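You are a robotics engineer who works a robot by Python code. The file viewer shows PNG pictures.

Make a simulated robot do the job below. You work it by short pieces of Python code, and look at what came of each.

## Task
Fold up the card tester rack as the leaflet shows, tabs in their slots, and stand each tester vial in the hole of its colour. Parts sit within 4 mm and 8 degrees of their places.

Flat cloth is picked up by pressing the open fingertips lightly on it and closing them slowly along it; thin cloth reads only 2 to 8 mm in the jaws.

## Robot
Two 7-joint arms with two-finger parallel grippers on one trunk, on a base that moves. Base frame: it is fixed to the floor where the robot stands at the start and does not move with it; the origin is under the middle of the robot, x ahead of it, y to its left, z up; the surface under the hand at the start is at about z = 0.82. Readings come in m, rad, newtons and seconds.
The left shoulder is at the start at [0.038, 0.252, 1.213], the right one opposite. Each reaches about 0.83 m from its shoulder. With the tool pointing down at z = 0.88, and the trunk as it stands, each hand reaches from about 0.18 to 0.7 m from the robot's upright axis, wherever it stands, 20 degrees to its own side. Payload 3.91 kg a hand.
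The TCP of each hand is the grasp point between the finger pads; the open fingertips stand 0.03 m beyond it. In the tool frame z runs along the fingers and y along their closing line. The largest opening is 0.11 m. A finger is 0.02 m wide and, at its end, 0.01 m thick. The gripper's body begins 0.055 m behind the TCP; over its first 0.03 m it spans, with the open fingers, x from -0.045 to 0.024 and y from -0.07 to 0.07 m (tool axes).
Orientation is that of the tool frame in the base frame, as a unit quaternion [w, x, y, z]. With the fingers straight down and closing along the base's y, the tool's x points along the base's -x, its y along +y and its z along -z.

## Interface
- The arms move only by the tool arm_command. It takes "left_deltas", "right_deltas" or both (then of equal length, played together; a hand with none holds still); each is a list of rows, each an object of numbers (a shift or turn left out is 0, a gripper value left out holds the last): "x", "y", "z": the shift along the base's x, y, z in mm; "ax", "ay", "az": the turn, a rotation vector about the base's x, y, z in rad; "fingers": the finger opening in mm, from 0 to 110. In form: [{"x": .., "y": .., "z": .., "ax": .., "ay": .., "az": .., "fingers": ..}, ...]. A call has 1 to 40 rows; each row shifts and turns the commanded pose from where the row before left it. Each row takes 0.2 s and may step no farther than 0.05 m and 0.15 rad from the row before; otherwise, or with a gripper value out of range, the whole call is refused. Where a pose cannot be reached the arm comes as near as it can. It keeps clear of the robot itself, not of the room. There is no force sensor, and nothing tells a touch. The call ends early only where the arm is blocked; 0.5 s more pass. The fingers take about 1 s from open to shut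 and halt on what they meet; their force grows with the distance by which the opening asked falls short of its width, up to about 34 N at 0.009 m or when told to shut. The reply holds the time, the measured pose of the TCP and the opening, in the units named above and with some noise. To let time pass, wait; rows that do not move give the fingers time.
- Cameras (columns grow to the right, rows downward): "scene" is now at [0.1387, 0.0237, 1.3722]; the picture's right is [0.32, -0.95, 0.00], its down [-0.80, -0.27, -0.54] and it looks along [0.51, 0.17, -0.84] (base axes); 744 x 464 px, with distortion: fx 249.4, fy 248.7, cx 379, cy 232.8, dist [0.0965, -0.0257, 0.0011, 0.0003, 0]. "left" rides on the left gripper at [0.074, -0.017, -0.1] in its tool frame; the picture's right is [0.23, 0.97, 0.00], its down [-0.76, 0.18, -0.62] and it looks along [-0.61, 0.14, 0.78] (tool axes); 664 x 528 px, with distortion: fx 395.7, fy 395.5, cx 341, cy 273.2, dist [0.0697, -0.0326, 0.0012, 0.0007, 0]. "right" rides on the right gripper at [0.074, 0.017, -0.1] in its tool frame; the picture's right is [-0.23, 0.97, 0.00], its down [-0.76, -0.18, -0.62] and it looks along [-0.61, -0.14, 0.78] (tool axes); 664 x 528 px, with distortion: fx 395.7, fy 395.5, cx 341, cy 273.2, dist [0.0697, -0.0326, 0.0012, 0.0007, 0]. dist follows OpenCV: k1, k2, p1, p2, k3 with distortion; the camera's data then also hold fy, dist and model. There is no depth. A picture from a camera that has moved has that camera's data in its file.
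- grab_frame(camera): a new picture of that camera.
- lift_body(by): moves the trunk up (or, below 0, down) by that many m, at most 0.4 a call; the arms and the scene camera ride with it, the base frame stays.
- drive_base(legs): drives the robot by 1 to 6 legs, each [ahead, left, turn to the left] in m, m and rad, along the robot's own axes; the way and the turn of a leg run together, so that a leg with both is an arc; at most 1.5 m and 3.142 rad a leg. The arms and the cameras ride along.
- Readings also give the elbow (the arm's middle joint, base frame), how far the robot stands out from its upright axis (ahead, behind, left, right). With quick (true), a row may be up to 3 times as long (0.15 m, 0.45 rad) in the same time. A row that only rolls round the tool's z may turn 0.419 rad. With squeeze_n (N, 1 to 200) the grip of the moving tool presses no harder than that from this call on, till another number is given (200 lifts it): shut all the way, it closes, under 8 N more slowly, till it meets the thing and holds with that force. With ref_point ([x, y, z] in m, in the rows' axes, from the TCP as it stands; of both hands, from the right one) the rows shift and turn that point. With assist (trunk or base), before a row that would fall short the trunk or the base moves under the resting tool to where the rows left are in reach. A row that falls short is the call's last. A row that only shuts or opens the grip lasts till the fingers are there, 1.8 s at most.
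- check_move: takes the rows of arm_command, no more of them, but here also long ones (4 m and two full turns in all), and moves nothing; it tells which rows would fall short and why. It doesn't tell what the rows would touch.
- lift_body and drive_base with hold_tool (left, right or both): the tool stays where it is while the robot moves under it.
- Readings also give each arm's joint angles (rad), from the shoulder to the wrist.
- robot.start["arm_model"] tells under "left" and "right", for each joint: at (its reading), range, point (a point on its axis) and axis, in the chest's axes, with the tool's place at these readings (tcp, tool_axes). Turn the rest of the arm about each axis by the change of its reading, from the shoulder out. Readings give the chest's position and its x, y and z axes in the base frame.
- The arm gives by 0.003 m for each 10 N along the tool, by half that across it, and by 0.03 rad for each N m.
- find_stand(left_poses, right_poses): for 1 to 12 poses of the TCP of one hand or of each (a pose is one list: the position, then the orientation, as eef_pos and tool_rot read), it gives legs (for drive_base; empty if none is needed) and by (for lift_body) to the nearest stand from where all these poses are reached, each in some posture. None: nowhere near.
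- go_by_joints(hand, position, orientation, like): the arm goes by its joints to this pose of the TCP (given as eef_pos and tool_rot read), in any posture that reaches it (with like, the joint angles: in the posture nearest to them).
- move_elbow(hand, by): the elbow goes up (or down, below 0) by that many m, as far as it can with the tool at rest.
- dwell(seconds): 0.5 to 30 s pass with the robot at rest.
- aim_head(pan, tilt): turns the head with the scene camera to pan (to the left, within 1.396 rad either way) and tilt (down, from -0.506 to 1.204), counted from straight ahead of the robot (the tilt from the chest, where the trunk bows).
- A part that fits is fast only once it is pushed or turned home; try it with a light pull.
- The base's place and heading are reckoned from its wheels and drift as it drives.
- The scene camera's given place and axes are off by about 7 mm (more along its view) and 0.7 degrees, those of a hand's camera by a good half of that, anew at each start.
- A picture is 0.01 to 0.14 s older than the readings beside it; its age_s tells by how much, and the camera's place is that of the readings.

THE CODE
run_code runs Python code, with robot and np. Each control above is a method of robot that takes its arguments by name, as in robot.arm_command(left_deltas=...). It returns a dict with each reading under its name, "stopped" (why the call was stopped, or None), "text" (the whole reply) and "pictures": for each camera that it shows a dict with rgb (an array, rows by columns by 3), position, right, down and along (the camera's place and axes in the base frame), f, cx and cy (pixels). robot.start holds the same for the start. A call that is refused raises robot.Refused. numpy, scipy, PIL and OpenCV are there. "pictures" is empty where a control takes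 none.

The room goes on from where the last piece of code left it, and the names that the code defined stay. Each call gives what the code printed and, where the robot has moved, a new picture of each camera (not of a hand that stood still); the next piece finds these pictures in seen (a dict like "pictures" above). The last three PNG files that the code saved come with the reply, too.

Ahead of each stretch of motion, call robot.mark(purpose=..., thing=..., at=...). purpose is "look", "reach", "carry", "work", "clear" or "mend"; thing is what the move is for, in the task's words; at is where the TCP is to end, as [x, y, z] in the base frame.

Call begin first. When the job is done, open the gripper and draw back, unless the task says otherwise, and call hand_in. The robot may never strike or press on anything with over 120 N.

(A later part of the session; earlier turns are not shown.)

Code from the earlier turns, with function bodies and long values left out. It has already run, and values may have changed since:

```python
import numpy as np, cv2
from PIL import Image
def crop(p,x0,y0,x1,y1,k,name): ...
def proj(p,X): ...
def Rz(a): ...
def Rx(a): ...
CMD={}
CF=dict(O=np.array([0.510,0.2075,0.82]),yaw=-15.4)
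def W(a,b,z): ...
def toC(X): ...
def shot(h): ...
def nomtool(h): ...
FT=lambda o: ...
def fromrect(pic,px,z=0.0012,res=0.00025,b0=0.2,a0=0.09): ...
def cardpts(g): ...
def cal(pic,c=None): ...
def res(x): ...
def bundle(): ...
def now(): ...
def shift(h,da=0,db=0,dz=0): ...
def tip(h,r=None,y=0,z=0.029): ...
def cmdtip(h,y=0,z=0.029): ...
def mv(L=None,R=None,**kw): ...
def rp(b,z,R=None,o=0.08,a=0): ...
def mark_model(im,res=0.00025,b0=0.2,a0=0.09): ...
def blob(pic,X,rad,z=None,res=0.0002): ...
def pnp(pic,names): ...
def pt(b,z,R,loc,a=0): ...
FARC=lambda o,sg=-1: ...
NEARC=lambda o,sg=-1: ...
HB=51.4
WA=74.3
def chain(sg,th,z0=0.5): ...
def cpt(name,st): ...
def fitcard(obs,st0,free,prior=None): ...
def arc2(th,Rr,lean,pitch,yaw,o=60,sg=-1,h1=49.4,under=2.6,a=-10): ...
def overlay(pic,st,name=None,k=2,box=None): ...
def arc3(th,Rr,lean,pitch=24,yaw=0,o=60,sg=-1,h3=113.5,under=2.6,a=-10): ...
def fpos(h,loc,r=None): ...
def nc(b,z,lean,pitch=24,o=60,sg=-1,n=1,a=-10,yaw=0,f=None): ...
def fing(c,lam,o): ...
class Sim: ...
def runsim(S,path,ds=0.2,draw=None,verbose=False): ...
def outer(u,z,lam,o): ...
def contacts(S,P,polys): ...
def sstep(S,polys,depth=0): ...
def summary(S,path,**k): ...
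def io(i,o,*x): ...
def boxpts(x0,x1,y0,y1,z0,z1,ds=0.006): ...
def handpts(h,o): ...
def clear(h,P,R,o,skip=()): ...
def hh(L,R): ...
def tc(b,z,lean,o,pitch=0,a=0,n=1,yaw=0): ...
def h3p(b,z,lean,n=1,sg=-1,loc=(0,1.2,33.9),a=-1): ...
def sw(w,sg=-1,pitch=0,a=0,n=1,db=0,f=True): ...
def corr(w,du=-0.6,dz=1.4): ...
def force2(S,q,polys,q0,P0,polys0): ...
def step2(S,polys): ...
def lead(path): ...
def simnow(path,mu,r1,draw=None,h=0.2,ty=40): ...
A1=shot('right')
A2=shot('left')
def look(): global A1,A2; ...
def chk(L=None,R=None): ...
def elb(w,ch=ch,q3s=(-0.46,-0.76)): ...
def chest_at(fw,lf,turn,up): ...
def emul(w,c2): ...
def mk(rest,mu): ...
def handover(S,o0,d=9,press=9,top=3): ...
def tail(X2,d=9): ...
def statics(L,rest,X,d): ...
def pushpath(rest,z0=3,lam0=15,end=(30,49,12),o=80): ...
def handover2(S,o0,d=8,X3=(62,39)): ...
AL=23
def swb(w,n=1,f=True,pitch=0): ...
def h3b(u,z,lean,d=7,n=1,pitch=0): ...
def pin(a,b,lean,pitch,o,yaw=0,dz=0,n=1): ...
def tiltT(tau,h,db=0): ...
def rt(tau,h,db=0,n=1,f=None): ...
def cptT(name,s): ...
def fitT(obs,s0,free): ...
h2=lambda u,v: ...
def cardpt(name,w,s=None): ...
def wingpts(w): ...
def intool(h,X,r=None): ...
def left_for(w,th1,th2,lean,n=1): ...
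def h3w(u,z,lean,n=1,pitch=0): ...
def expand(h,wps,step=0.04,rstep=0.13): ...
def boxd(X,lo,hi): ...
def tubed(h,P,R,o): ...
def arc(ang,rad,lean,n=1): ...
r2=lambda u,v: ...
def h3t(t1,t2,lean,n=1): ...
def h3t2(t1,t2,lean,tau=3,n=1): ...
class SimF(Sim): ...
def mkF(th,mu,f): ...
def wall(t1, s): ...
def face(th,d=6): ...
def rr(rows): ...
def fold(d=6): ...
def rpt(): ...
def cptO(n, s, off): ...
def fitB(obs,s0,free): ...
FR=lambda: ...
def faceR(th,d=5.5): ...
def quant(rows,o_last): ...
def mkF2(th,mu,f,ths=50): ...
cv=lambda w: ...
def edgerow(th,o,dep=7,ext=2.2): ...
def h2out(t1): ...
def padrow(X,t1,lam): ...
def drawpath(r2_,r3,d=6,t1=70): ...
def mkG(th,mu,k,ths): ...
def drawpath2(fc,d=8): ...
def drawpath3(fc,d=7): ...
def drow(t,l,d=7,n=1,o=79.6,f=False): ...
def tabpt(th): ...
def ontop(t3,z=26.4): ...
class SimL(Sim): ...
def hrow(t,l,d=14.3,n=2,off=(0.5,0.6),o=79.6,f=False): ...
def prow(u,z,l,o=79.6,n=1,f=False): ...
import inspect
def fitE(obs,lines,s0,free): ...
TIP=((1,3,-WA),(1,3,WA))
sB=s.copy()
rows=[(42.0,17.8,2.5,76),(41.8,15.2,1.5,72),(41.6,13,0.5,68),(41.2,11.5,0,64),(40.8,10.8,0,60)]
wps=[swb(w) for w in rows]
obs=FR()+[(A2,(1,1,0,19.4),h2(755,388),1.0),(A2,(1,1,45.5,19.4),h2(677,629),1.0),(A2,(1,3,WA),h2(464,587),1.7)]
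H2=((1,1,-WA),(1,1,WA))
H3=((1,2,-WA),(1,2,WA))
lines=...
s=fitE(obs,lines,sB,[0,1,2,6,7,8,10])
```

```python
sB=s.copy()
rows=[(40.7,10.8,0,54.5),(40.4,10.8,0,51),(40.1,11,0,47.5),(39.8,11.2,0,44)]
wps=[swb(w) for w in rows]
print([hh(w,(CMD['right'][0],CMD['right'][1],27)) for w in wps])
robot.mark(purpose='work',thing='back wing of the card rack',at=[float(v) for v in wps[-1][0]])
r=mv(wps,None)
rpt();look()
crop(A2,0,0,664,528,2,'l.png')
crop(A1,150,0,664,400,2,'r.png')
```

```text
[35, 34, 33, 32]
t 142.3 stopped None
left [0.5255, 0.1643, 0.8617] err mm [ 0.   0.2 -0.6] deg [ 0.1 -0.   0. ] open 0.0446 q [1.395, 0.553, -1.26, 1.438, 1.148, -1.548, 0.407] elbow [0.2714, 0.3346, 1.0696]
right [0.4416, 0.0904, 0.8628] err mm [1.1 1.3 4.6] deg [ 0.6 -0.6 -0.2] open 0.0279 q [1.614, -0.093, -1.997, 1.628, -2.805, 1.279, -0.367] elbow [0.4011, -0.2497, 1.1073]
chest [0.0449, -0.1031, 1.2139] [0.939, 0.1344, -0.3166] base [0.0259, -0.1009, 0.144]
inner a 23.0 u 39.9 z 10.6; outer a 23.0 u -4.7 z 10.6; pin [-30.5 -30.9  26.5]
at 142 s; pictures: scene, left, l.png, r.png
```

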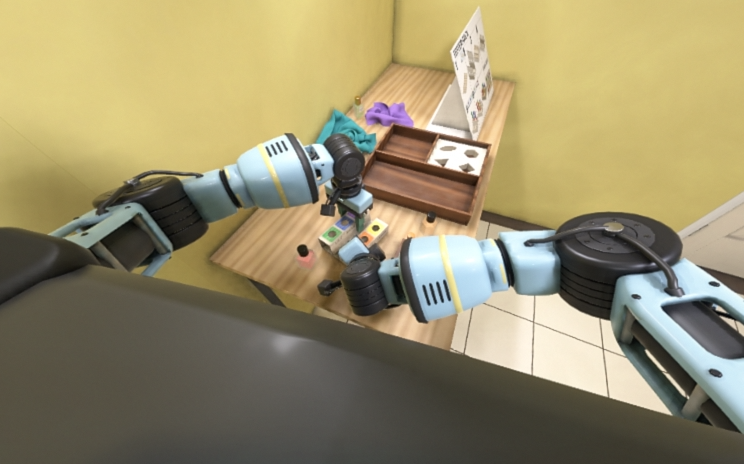

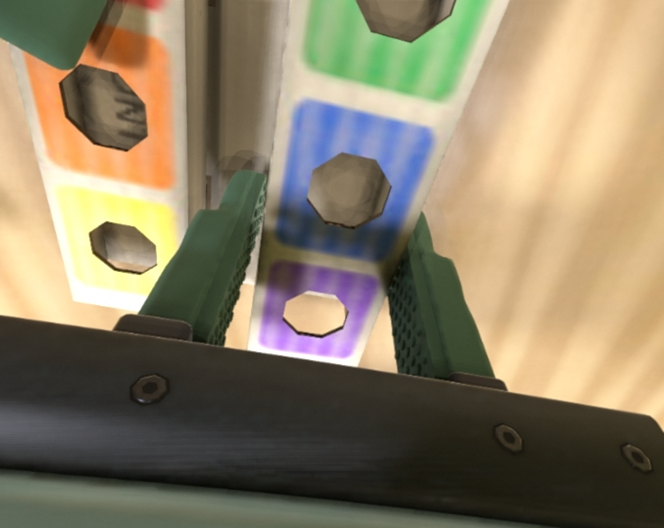

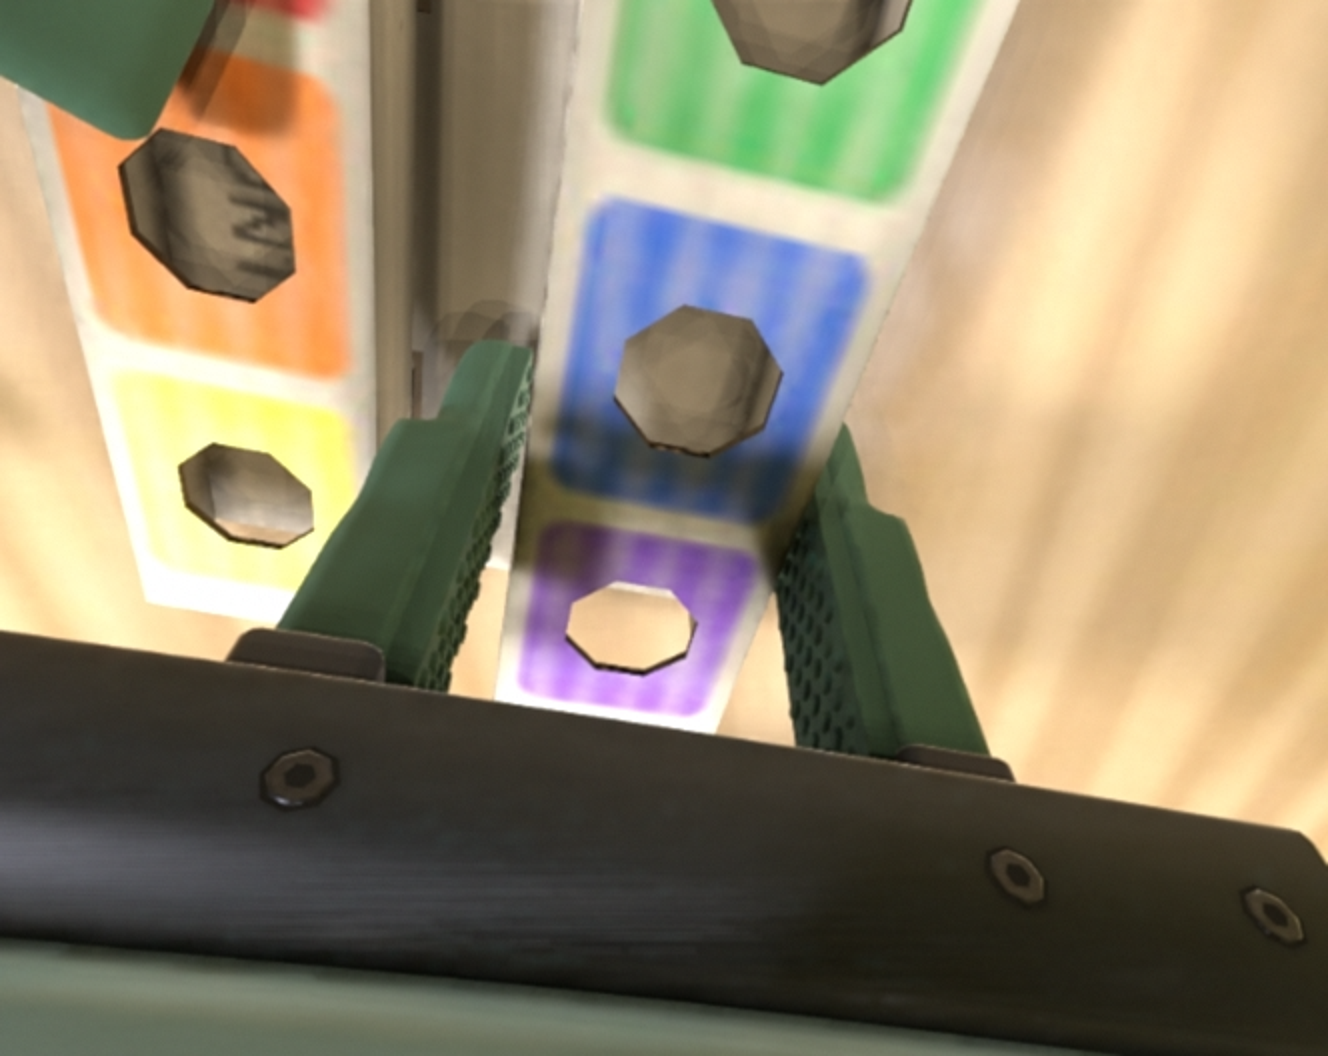

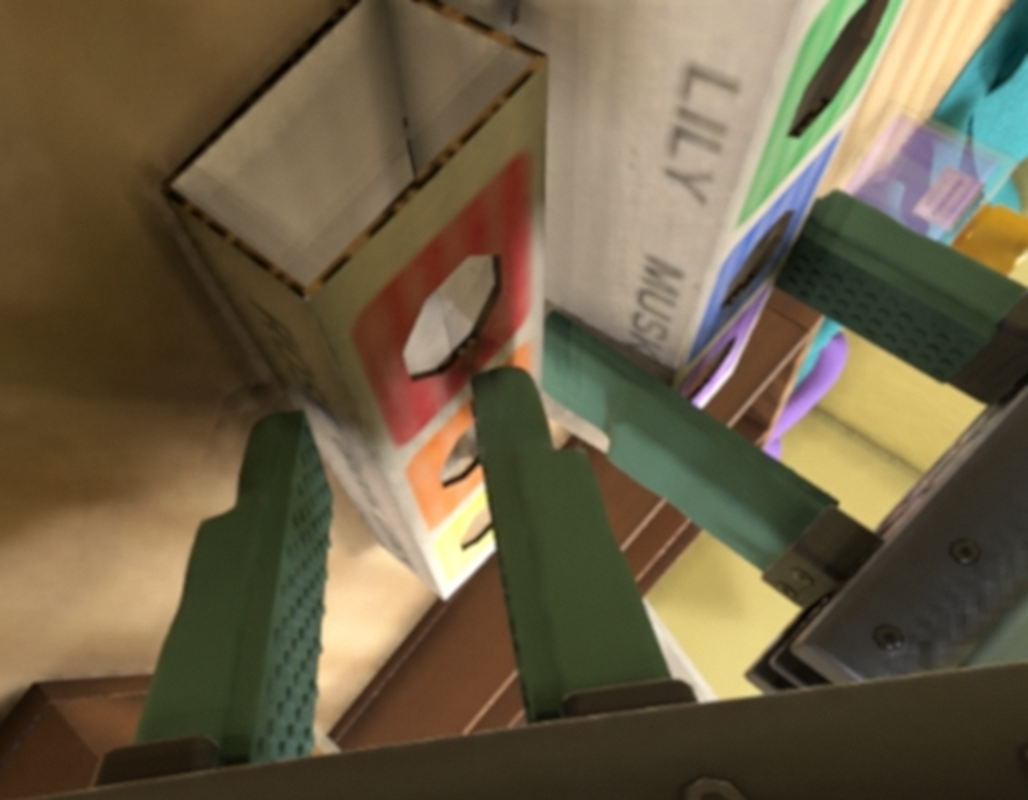

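```python
obs=FR()+[(A2,(1,1,0,19.4),h2(698,381),1.0),(A2,(1,1,45.5,19.4),h2(631,628),1.0),(A2,(-1,1,0,19.4),h2(208,215)),(A2,(-1,1,45.5,19.4),h2(246,495))]
lines=[(A2,H2,h2(1019,3),1.7),(A2,H2,h2(717,730),1.7),(A2,H3,h2(496,698),1.7),(A2,H3,h2(579,3),1.7)]
s0=sB.copy();s0[6:9]=88,90,86
s=fitE(obs,lines,s0,[0,1,2,6,7,10])
crop(A1,380,0,460,70,12,'r.png')
S=shot('scene'); crop(S,300,190,400,280,10,'s.png')
```

```text
state [-0.9  0.4 -0.1 90.  90.  90.  87.1 96.6 86.   0.  -0.4] res [-3.  -3.   1.4  1.5  1.2  0.9 -0.3  0.1  1.   0.4  1.3 -0.3 -0.4  1.3  0.2  0.7  1.1  0.   1.3 -0.3]
  chain [(-0.4, -0.4), (-2.5, 41.3), (36.3, 38.8), (36.5, -2.4)]
at 142 s; pictures: r.png, s.png
```

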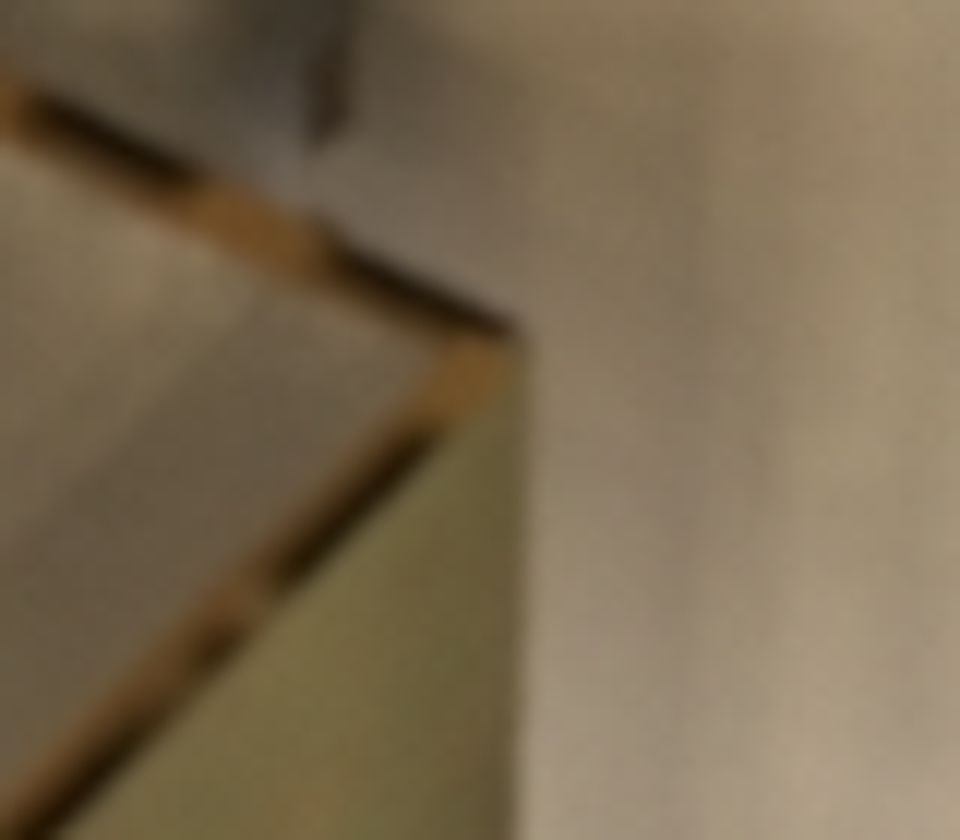

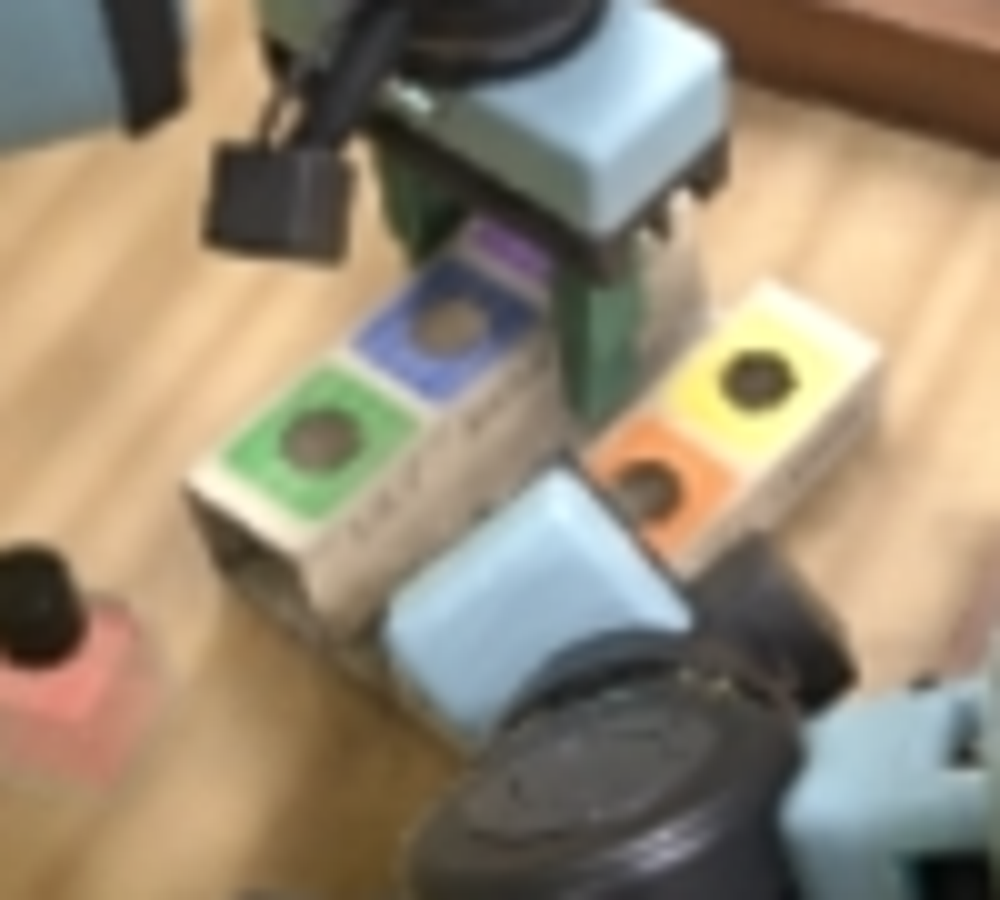

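```python
c=cal(A1)
def Pc(a,u,z,s=sB): v=Rz(s[2]).apply([a,HB-u,z+0.5+s[10]])+[s[0],s[1],0];return W(*(v*1e-3))
for a in(-74,-60,-53,-45,-35,-26):
    print(a,[proj(c,Pc(a,u,z))[0].round(1).tolist() for u,z in((42,0.8),(39.35,0.8),(37,0.8),(41,3),(41,6))])
print(toC(c['position'])*1e3)
st=np.stack([shot('right')['rgb'].astype(float) for i in range(6)]).mean(0)
im=st[0:60,380:440];im=np.clip((im-20)*1.9,0,255).astype(np.uint8)
Image.fromarray(im).resize((900,900),Image.BICUBIC).save('r.png')
```

```text
-74 [[402.1, -71.3], [409.1, -78.2], [415.3, -84.4], [411.3, -70.9], [420.3, -66.8]]
-60 [[404.2, -17.6], [410.4, -23.9], [415.9, -29.5], [412.3, -17.0], [420.3, -12.9]]
-53 [[405.1, 4.9], [410.9, -1.1], [416.1, -6.4], [412.7, 5.6], [420.3, 9.7]]
-45 [[405.9, 27.9], [411.5, 22.2], [416.3, 17.2], [413.1, 28.6], [420.2, 32.6]]
-35 [[406.9, 53.0], [412.0, 47.6], [416.6, 42.9], [413.6, 53.8], [420.2, 57.6]]
-26 [[407.6, 72.7], [412.5, 67.7], [416.7, 63.3], [414.0, 73.6], [420.2, 77.4]]
[-149.7499  -73.5544   79.8137]
at 142 s; pictures: r.png
```

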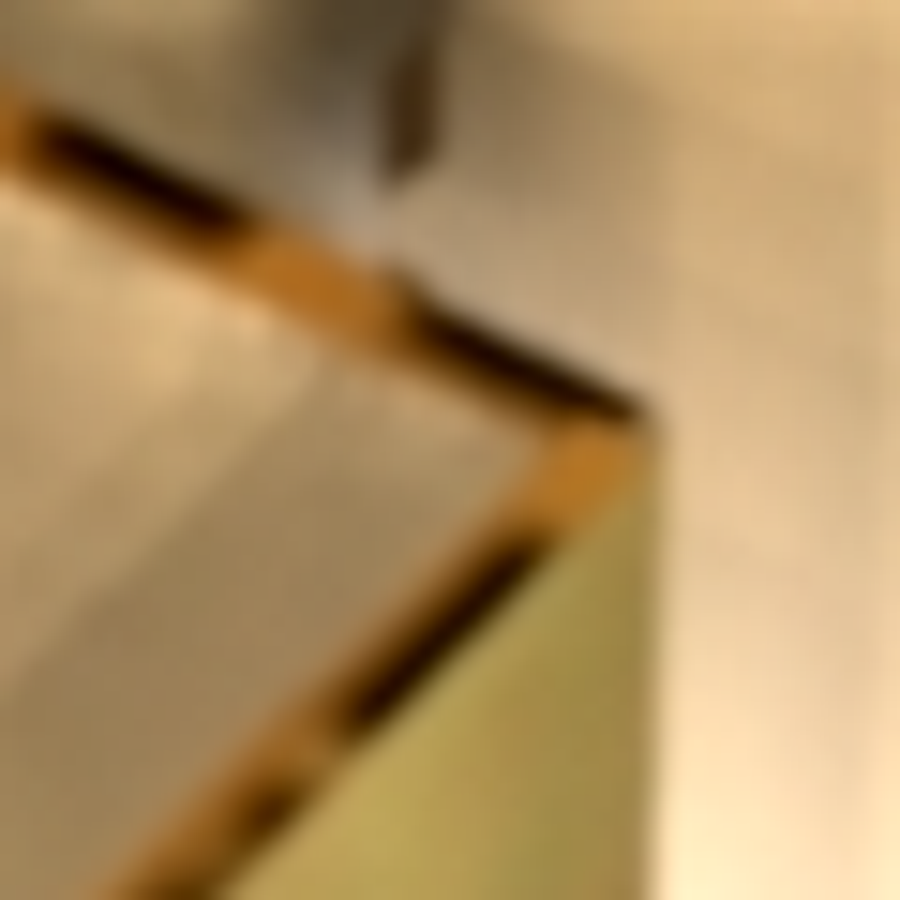

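```python
def tiltB(tau,h,db=0):
    piv=W(0,0.0530,-0.0015);Rr=Rz(CF['yaw'])*Rx(tau)*Rz(-CF['yaw']);t=Rz(CF['yaw']).apply([0,db*1e-3,h*1e-3])
    return lambda P,R:(piv+Rr.apply(P-piv)+t,Rr*R)
GB=sw((39.8,11.2,0,41.4),sg=1,a=AL)
def rb(tau,h,db=0,o=None,n=1):
    P,R=tiltB(tau,h,db)(GB[0],GB[1]);return (P,R,o,n)
for w in (rb(0,0),rb(2.5,-1.5),rb(4.5,-3.0)):
    X=[toC(w[0]+w[1].apply([0,y*0.0207,0.029]))*1e3 for y in(-1,1)];print([(round(HB-x[1],1),round(x[2]-0.5,1)) for x in X],hh((w[0],w[1],41),(CMD['right'][0],CMD['right'][1],27)))
```

```text
[(np.float64(39.8), np.float64(11.2)), (np.float64(-1.6), np.float64(11.2))] 31
[(np.float64(40.3), np.float64(7.9)), (np.float64(-1.0), np.float64(9.7))] 24
[(np.float64(40.7), np.float64(4.9)), (np.float64(-0.6), np.float64(8.2))] 18
at 142 s; pictures: none, as the robot has not moved
```

```python
wps=[rb(0,0,o=38,n=1),rb(0,0,n=2),rb(2.5,-1.5,n=2),rb(4.5,-3.0,n=2)]
robot.mark(purpose='work',thing='tabs of the back wing into their slots',at=[float(v) for v in wps[-1][0]])
r=mv(wps,None)
rpt();look()
def tabzoom(name='r6.png',box=(380,0,440,60)):
    st=np.stack([shot('right')['rgb'].astype(float) for i in range(6)]).mean(0)
    im=st[box[1]:box[3],box[0]:box[2]];im=np.clip((im-20)*1.9,0,255).astype(np.uint8)
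    Image.fromarray(im).resize((900,900),Image.BICUBIC).save(name)
crop(A2,0,0,664,528,2,'l.png')
crop(A1,150,0,664,400,2,'r.png')
tabzoom()
```

```text
t 144.0 stopped None
left [0.5261, 0.1619, 0.8602] err mm [1.8 2.1 2.7] deg [-0.8  0.3 -0. ] open 0.0412 q [1.4, 0.538, -1.286, 1.452, 1.098, -1.567, 0.445] elbow [0.2752, 0.3312, 1.0731]
right [0.4415, 0.0902, 0.8629] err mm [1.  1.1 4.7] deg [ 0.5 -0.5 -0.2] open 0.0279 q [1.614, -0.093, -1.997, 1.628, -2.803, 1.279, -0.367] elbow [0.4011, -0.2497, 1.1073]
chest [0.0446, -0.103, 1.214] [0.9392, 0.1345, -0.3161] base [0.0259, -0.1008, 0.144]
inner a 24.2 u 38.5 z 7.8; outer a 24.2 u -2.6 z 10.5; pin [-30.5 -31.1  26.5]
at 144 s; pictures: scene, left, l.png, r.png, r6.png
```

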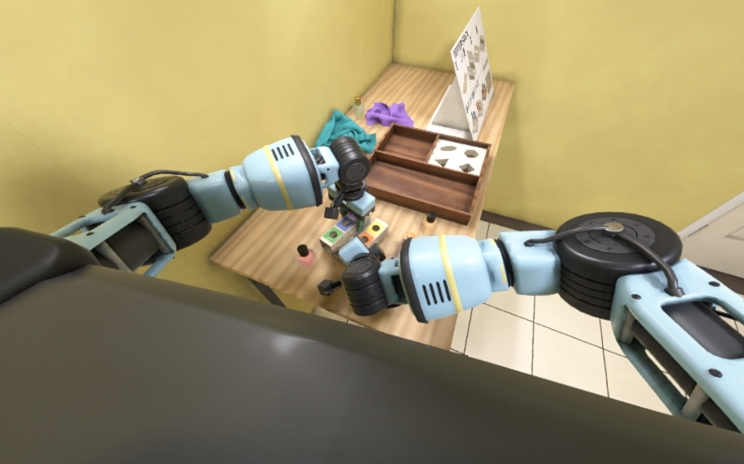

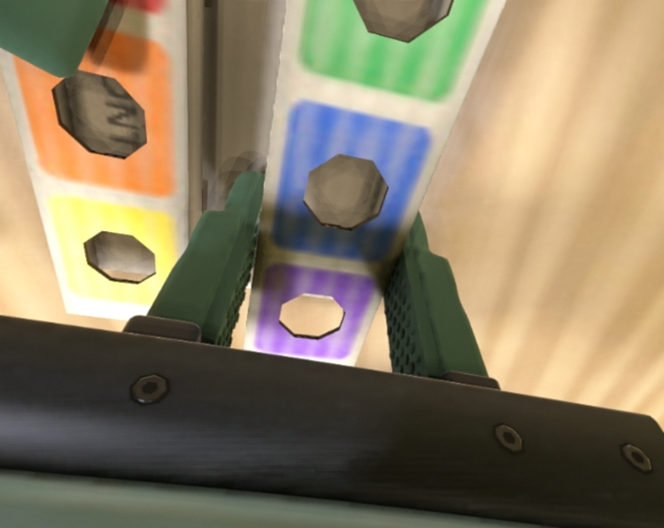

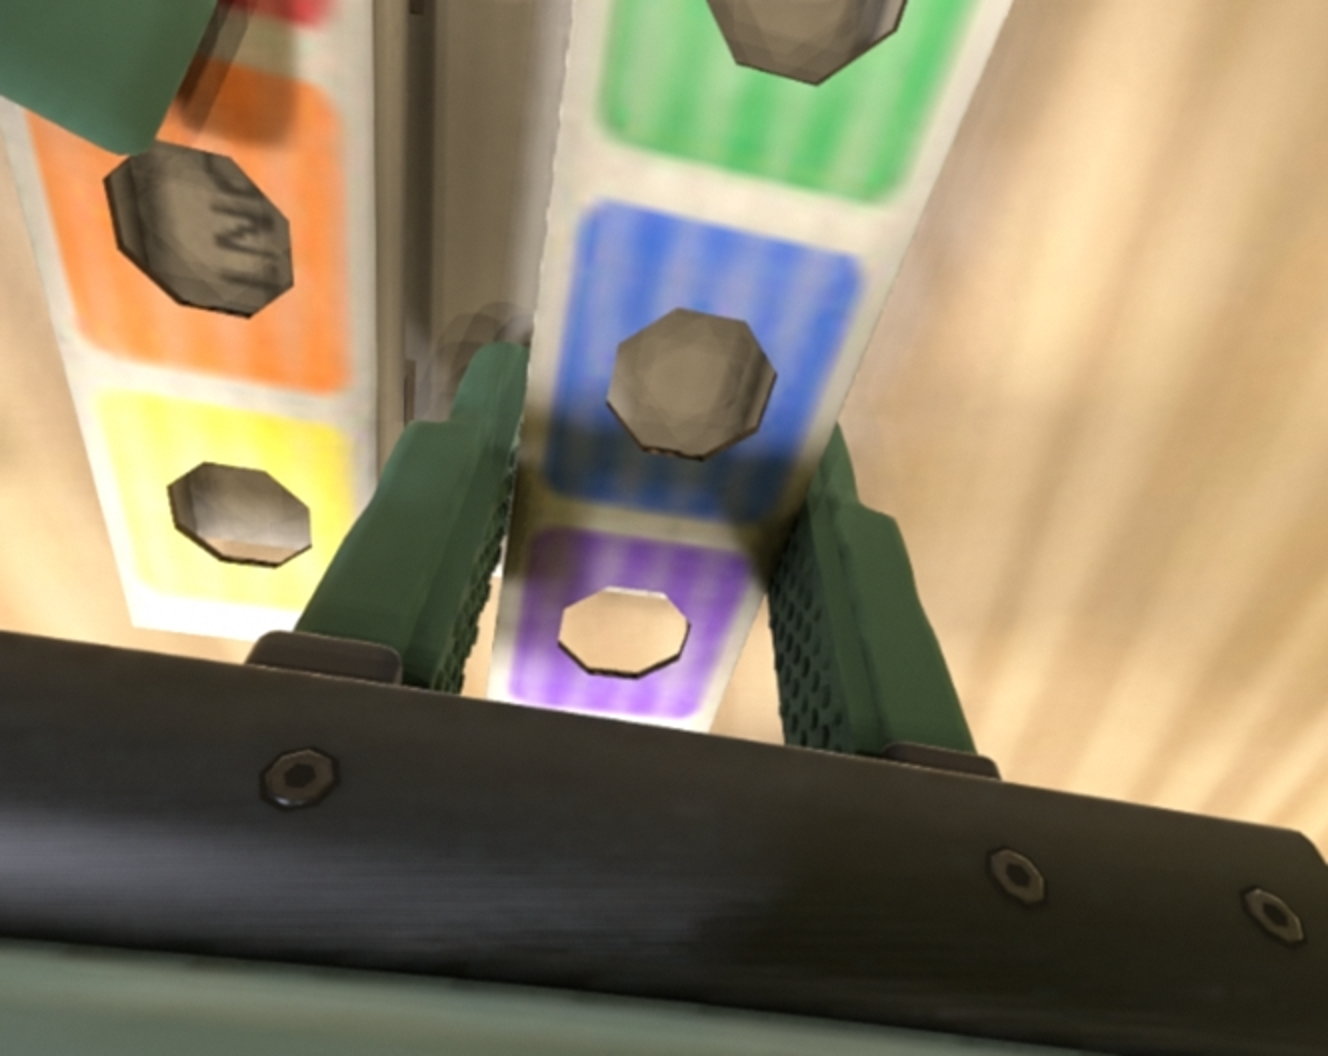

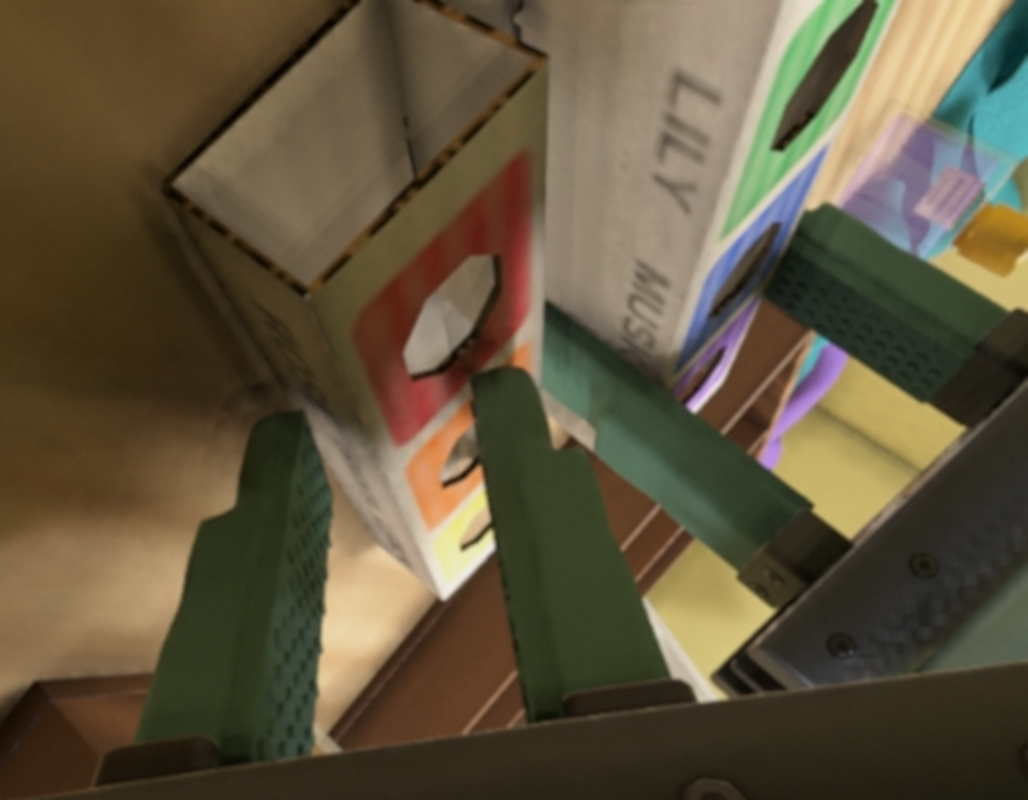

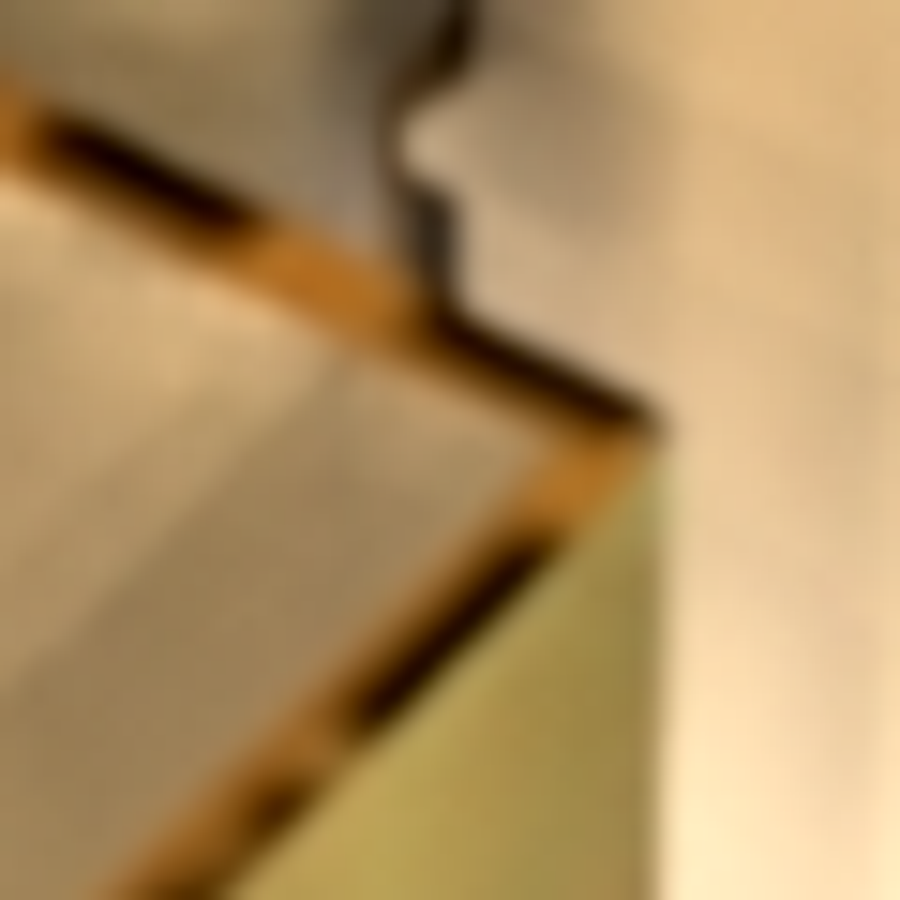

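```python
wps=[rb(4.5,-3.0,1.3,o=34,n=1),rb(4.5,-3.2,2.6,n=2)]
robot.mark(purpose='work',thing='tabs of the back wing into their slots',at=[float(v) for v in wps[-1][0]])
r=mv(wps,None)
rpt();look()
crop(A2,0,0,664,528,2,'l.png')
crop(A1,150,0,664,400,2,'r.png')
tabzoom()
```

```text
t 144.8 stopped None
left [0.5261, 0.1618, 0.8602] err mm [ 1.1 -0.5  2.9] deg [-0.8  0.3 -0. ] open 0.0413 q [1.401, 0.538, -1.286, 1.452, 1.096, -1.567, 0.445] elbow [0.2729, 0.3305, 1.0709]
right [0.4415, 0.0901, 0.8628] err mm [1.  1.  4.6] deg [ 0.6 -0.5 -0.3] open 0.0278 q [1.614, -0.093, -1.997, 1.628, -2.805, 1.279, -0.367] elbow [0.4015, -0.2498, 1.1029]
chest [0.0445, -0.1033, 1.214] [0.9391, 0.1345, -0.3163] base [0.0259, -0.1009, 0.144]
inner a 24.2 u 38.6 z 7.8; outer a 24.2 u -2.6 z 10.5; pin [-30.5 -31.2  26.4]
at 145 s; pictures: scene, l.png, r.png, r6.png
```

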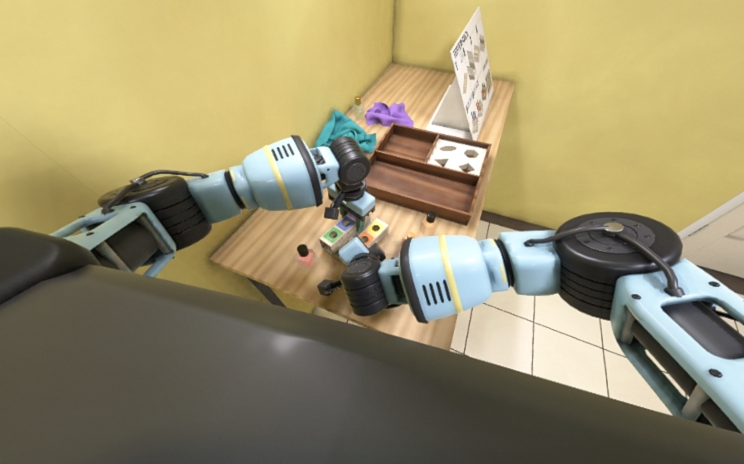

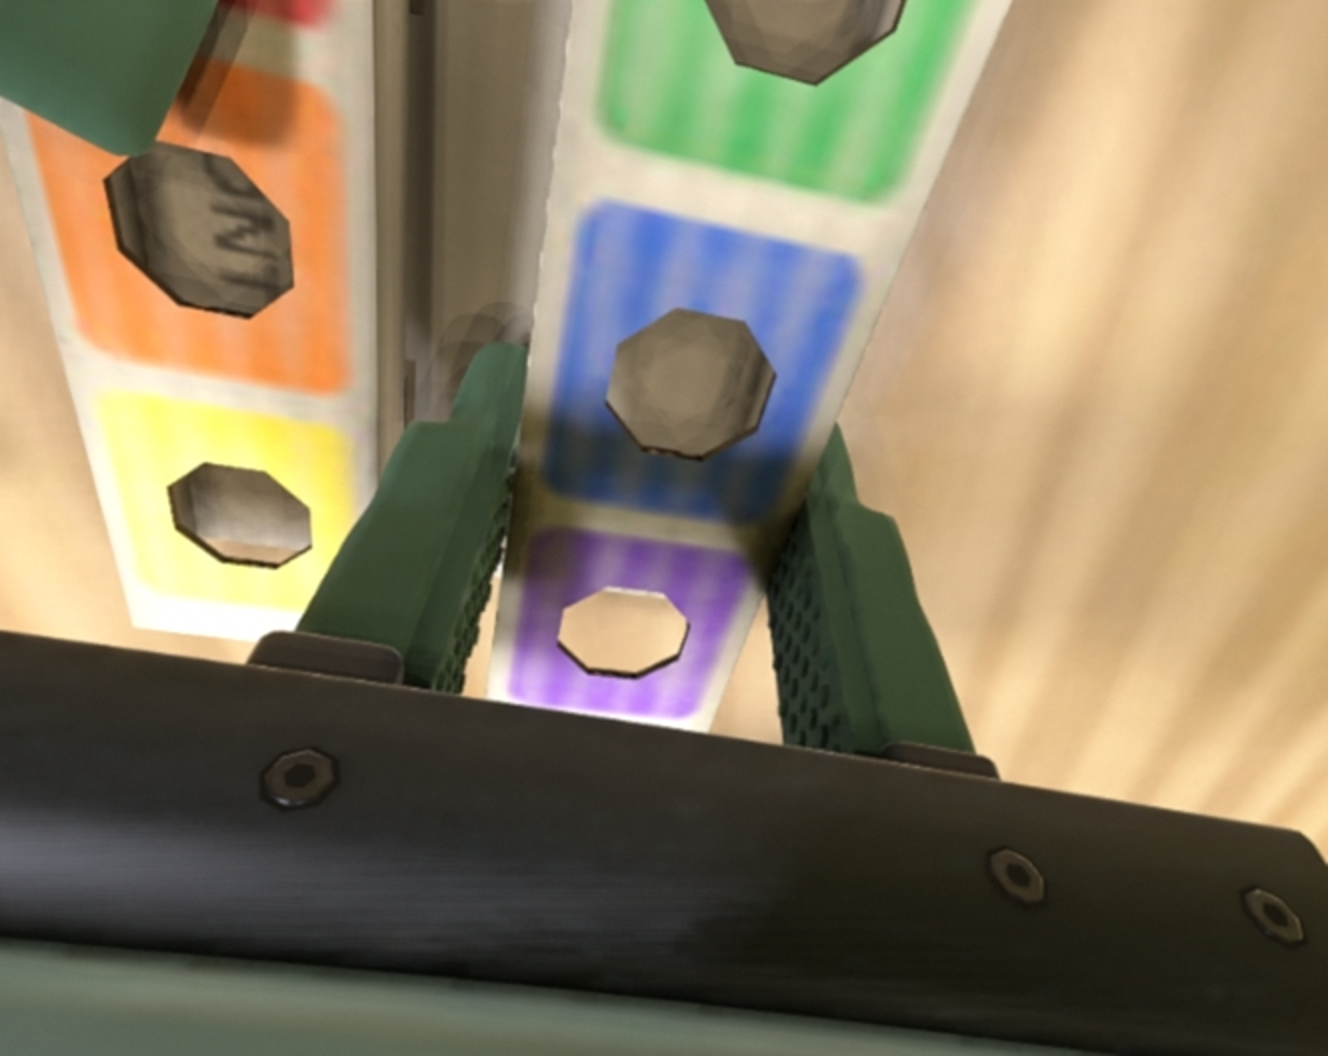

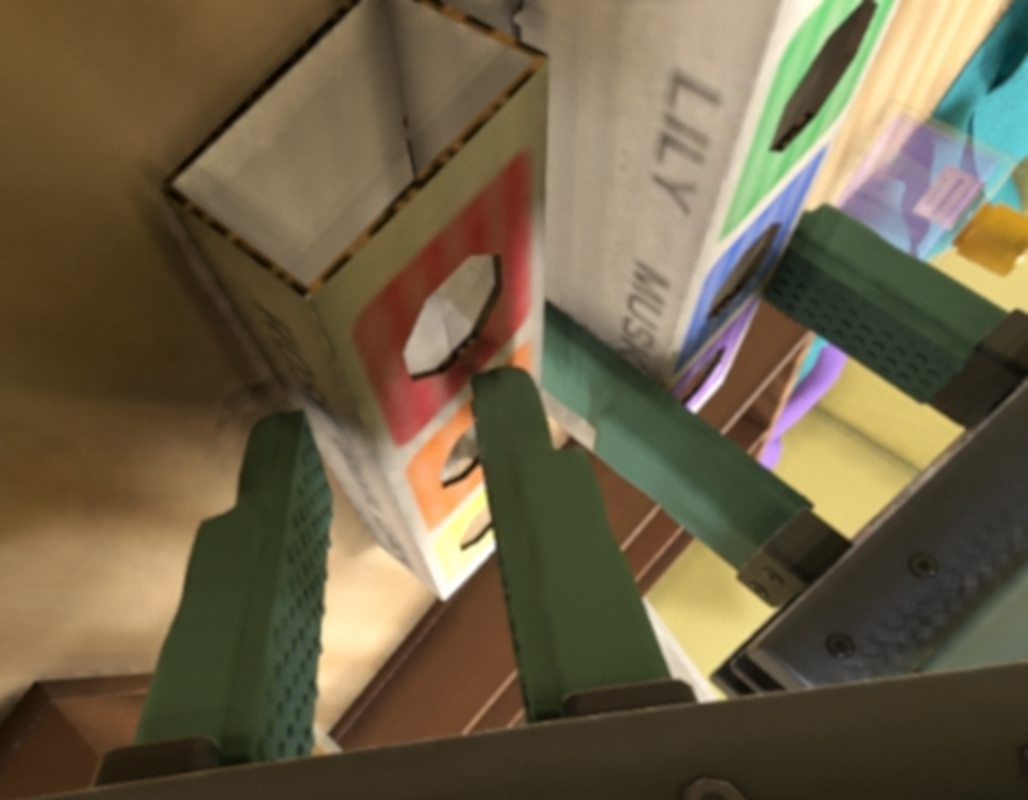

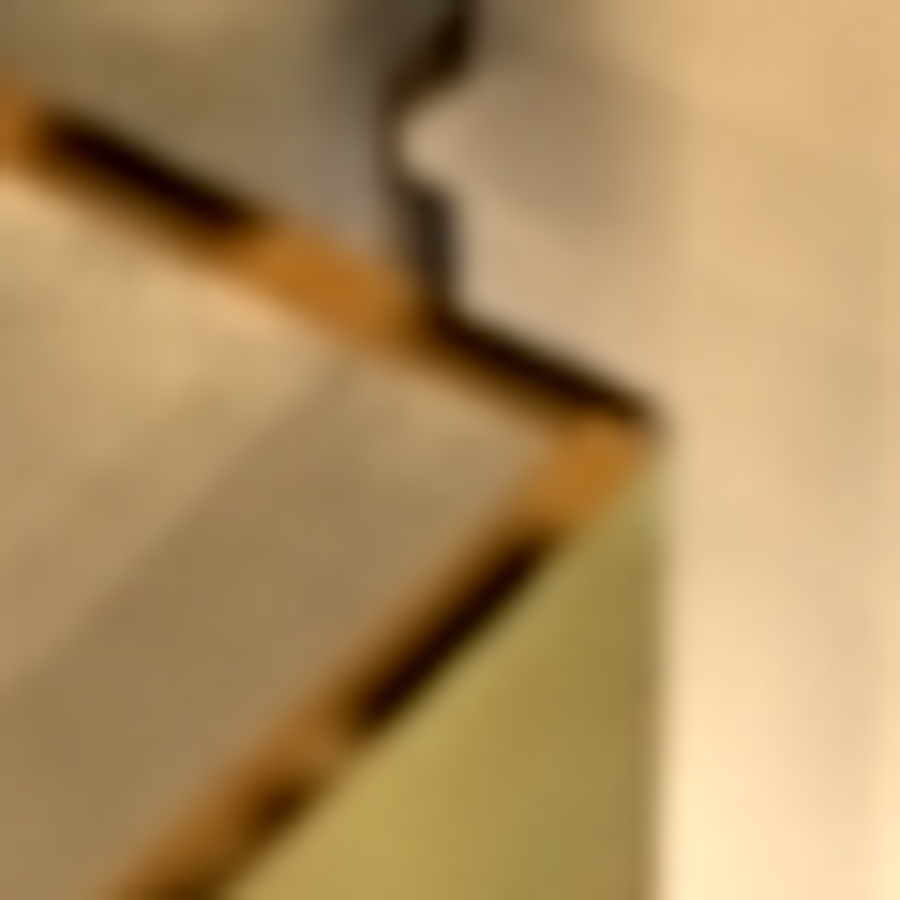

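```python
wps=[rb(6.3,-4.6,2.8,n=2)]
print(hh((wps[0][0],wps[0][1],41),(CMD['right'][0],CMD['right'][1],27)))
Z0=np.stack([shot('right')['rgb'].astype(float) for i in range(6)]).mean(0)
robot.mark(purpose='work',thing='tabs of the back wing into their slots',at=[float(v) for v in wps[-1][0]])
r=mv(wps,None)
rpt();look()
crop(A2,0,0,664,528,2,'l.png')
crop(A1,150,0,664,400,2,'r.png')
tabzoom()
```

```text
15
t 145.5 stopped None
left [0.5237, 0.1598, 0.8593] err mm [-1.  -1.5  4.1] deg [-1.4  0.5 -0.2] open 0.0417 q [1.403, 0.532, -1.295, 1.456, 1.08, -1.574, 0.456] elbow [0.2743, 0.3293, 1.0727]
right [0.4415, 0.0902, 0.8629] err mm [1.  1.1 4.7] deg [ 0.6 -0.8 -0.3] open 0.0279 q [1.613, -0.093, -1.997, 1.627, -2.803, 1.279, -0.368] elbow [0.4007, -0.2495, 1.1068]
chest [0.0442, -0.1046, 1.2135] [0.9393, 0.1346, -0.3157] base [0.0259, -0.1008, 0.146]
inner a 22.3 u 40.8 z 6.5; outer a 22.5 u -0.8 z 10.1; pin [-30.4 -31.1  26.6]
at 145 s; pictures: scene, l.png, r.png, r6.png
```

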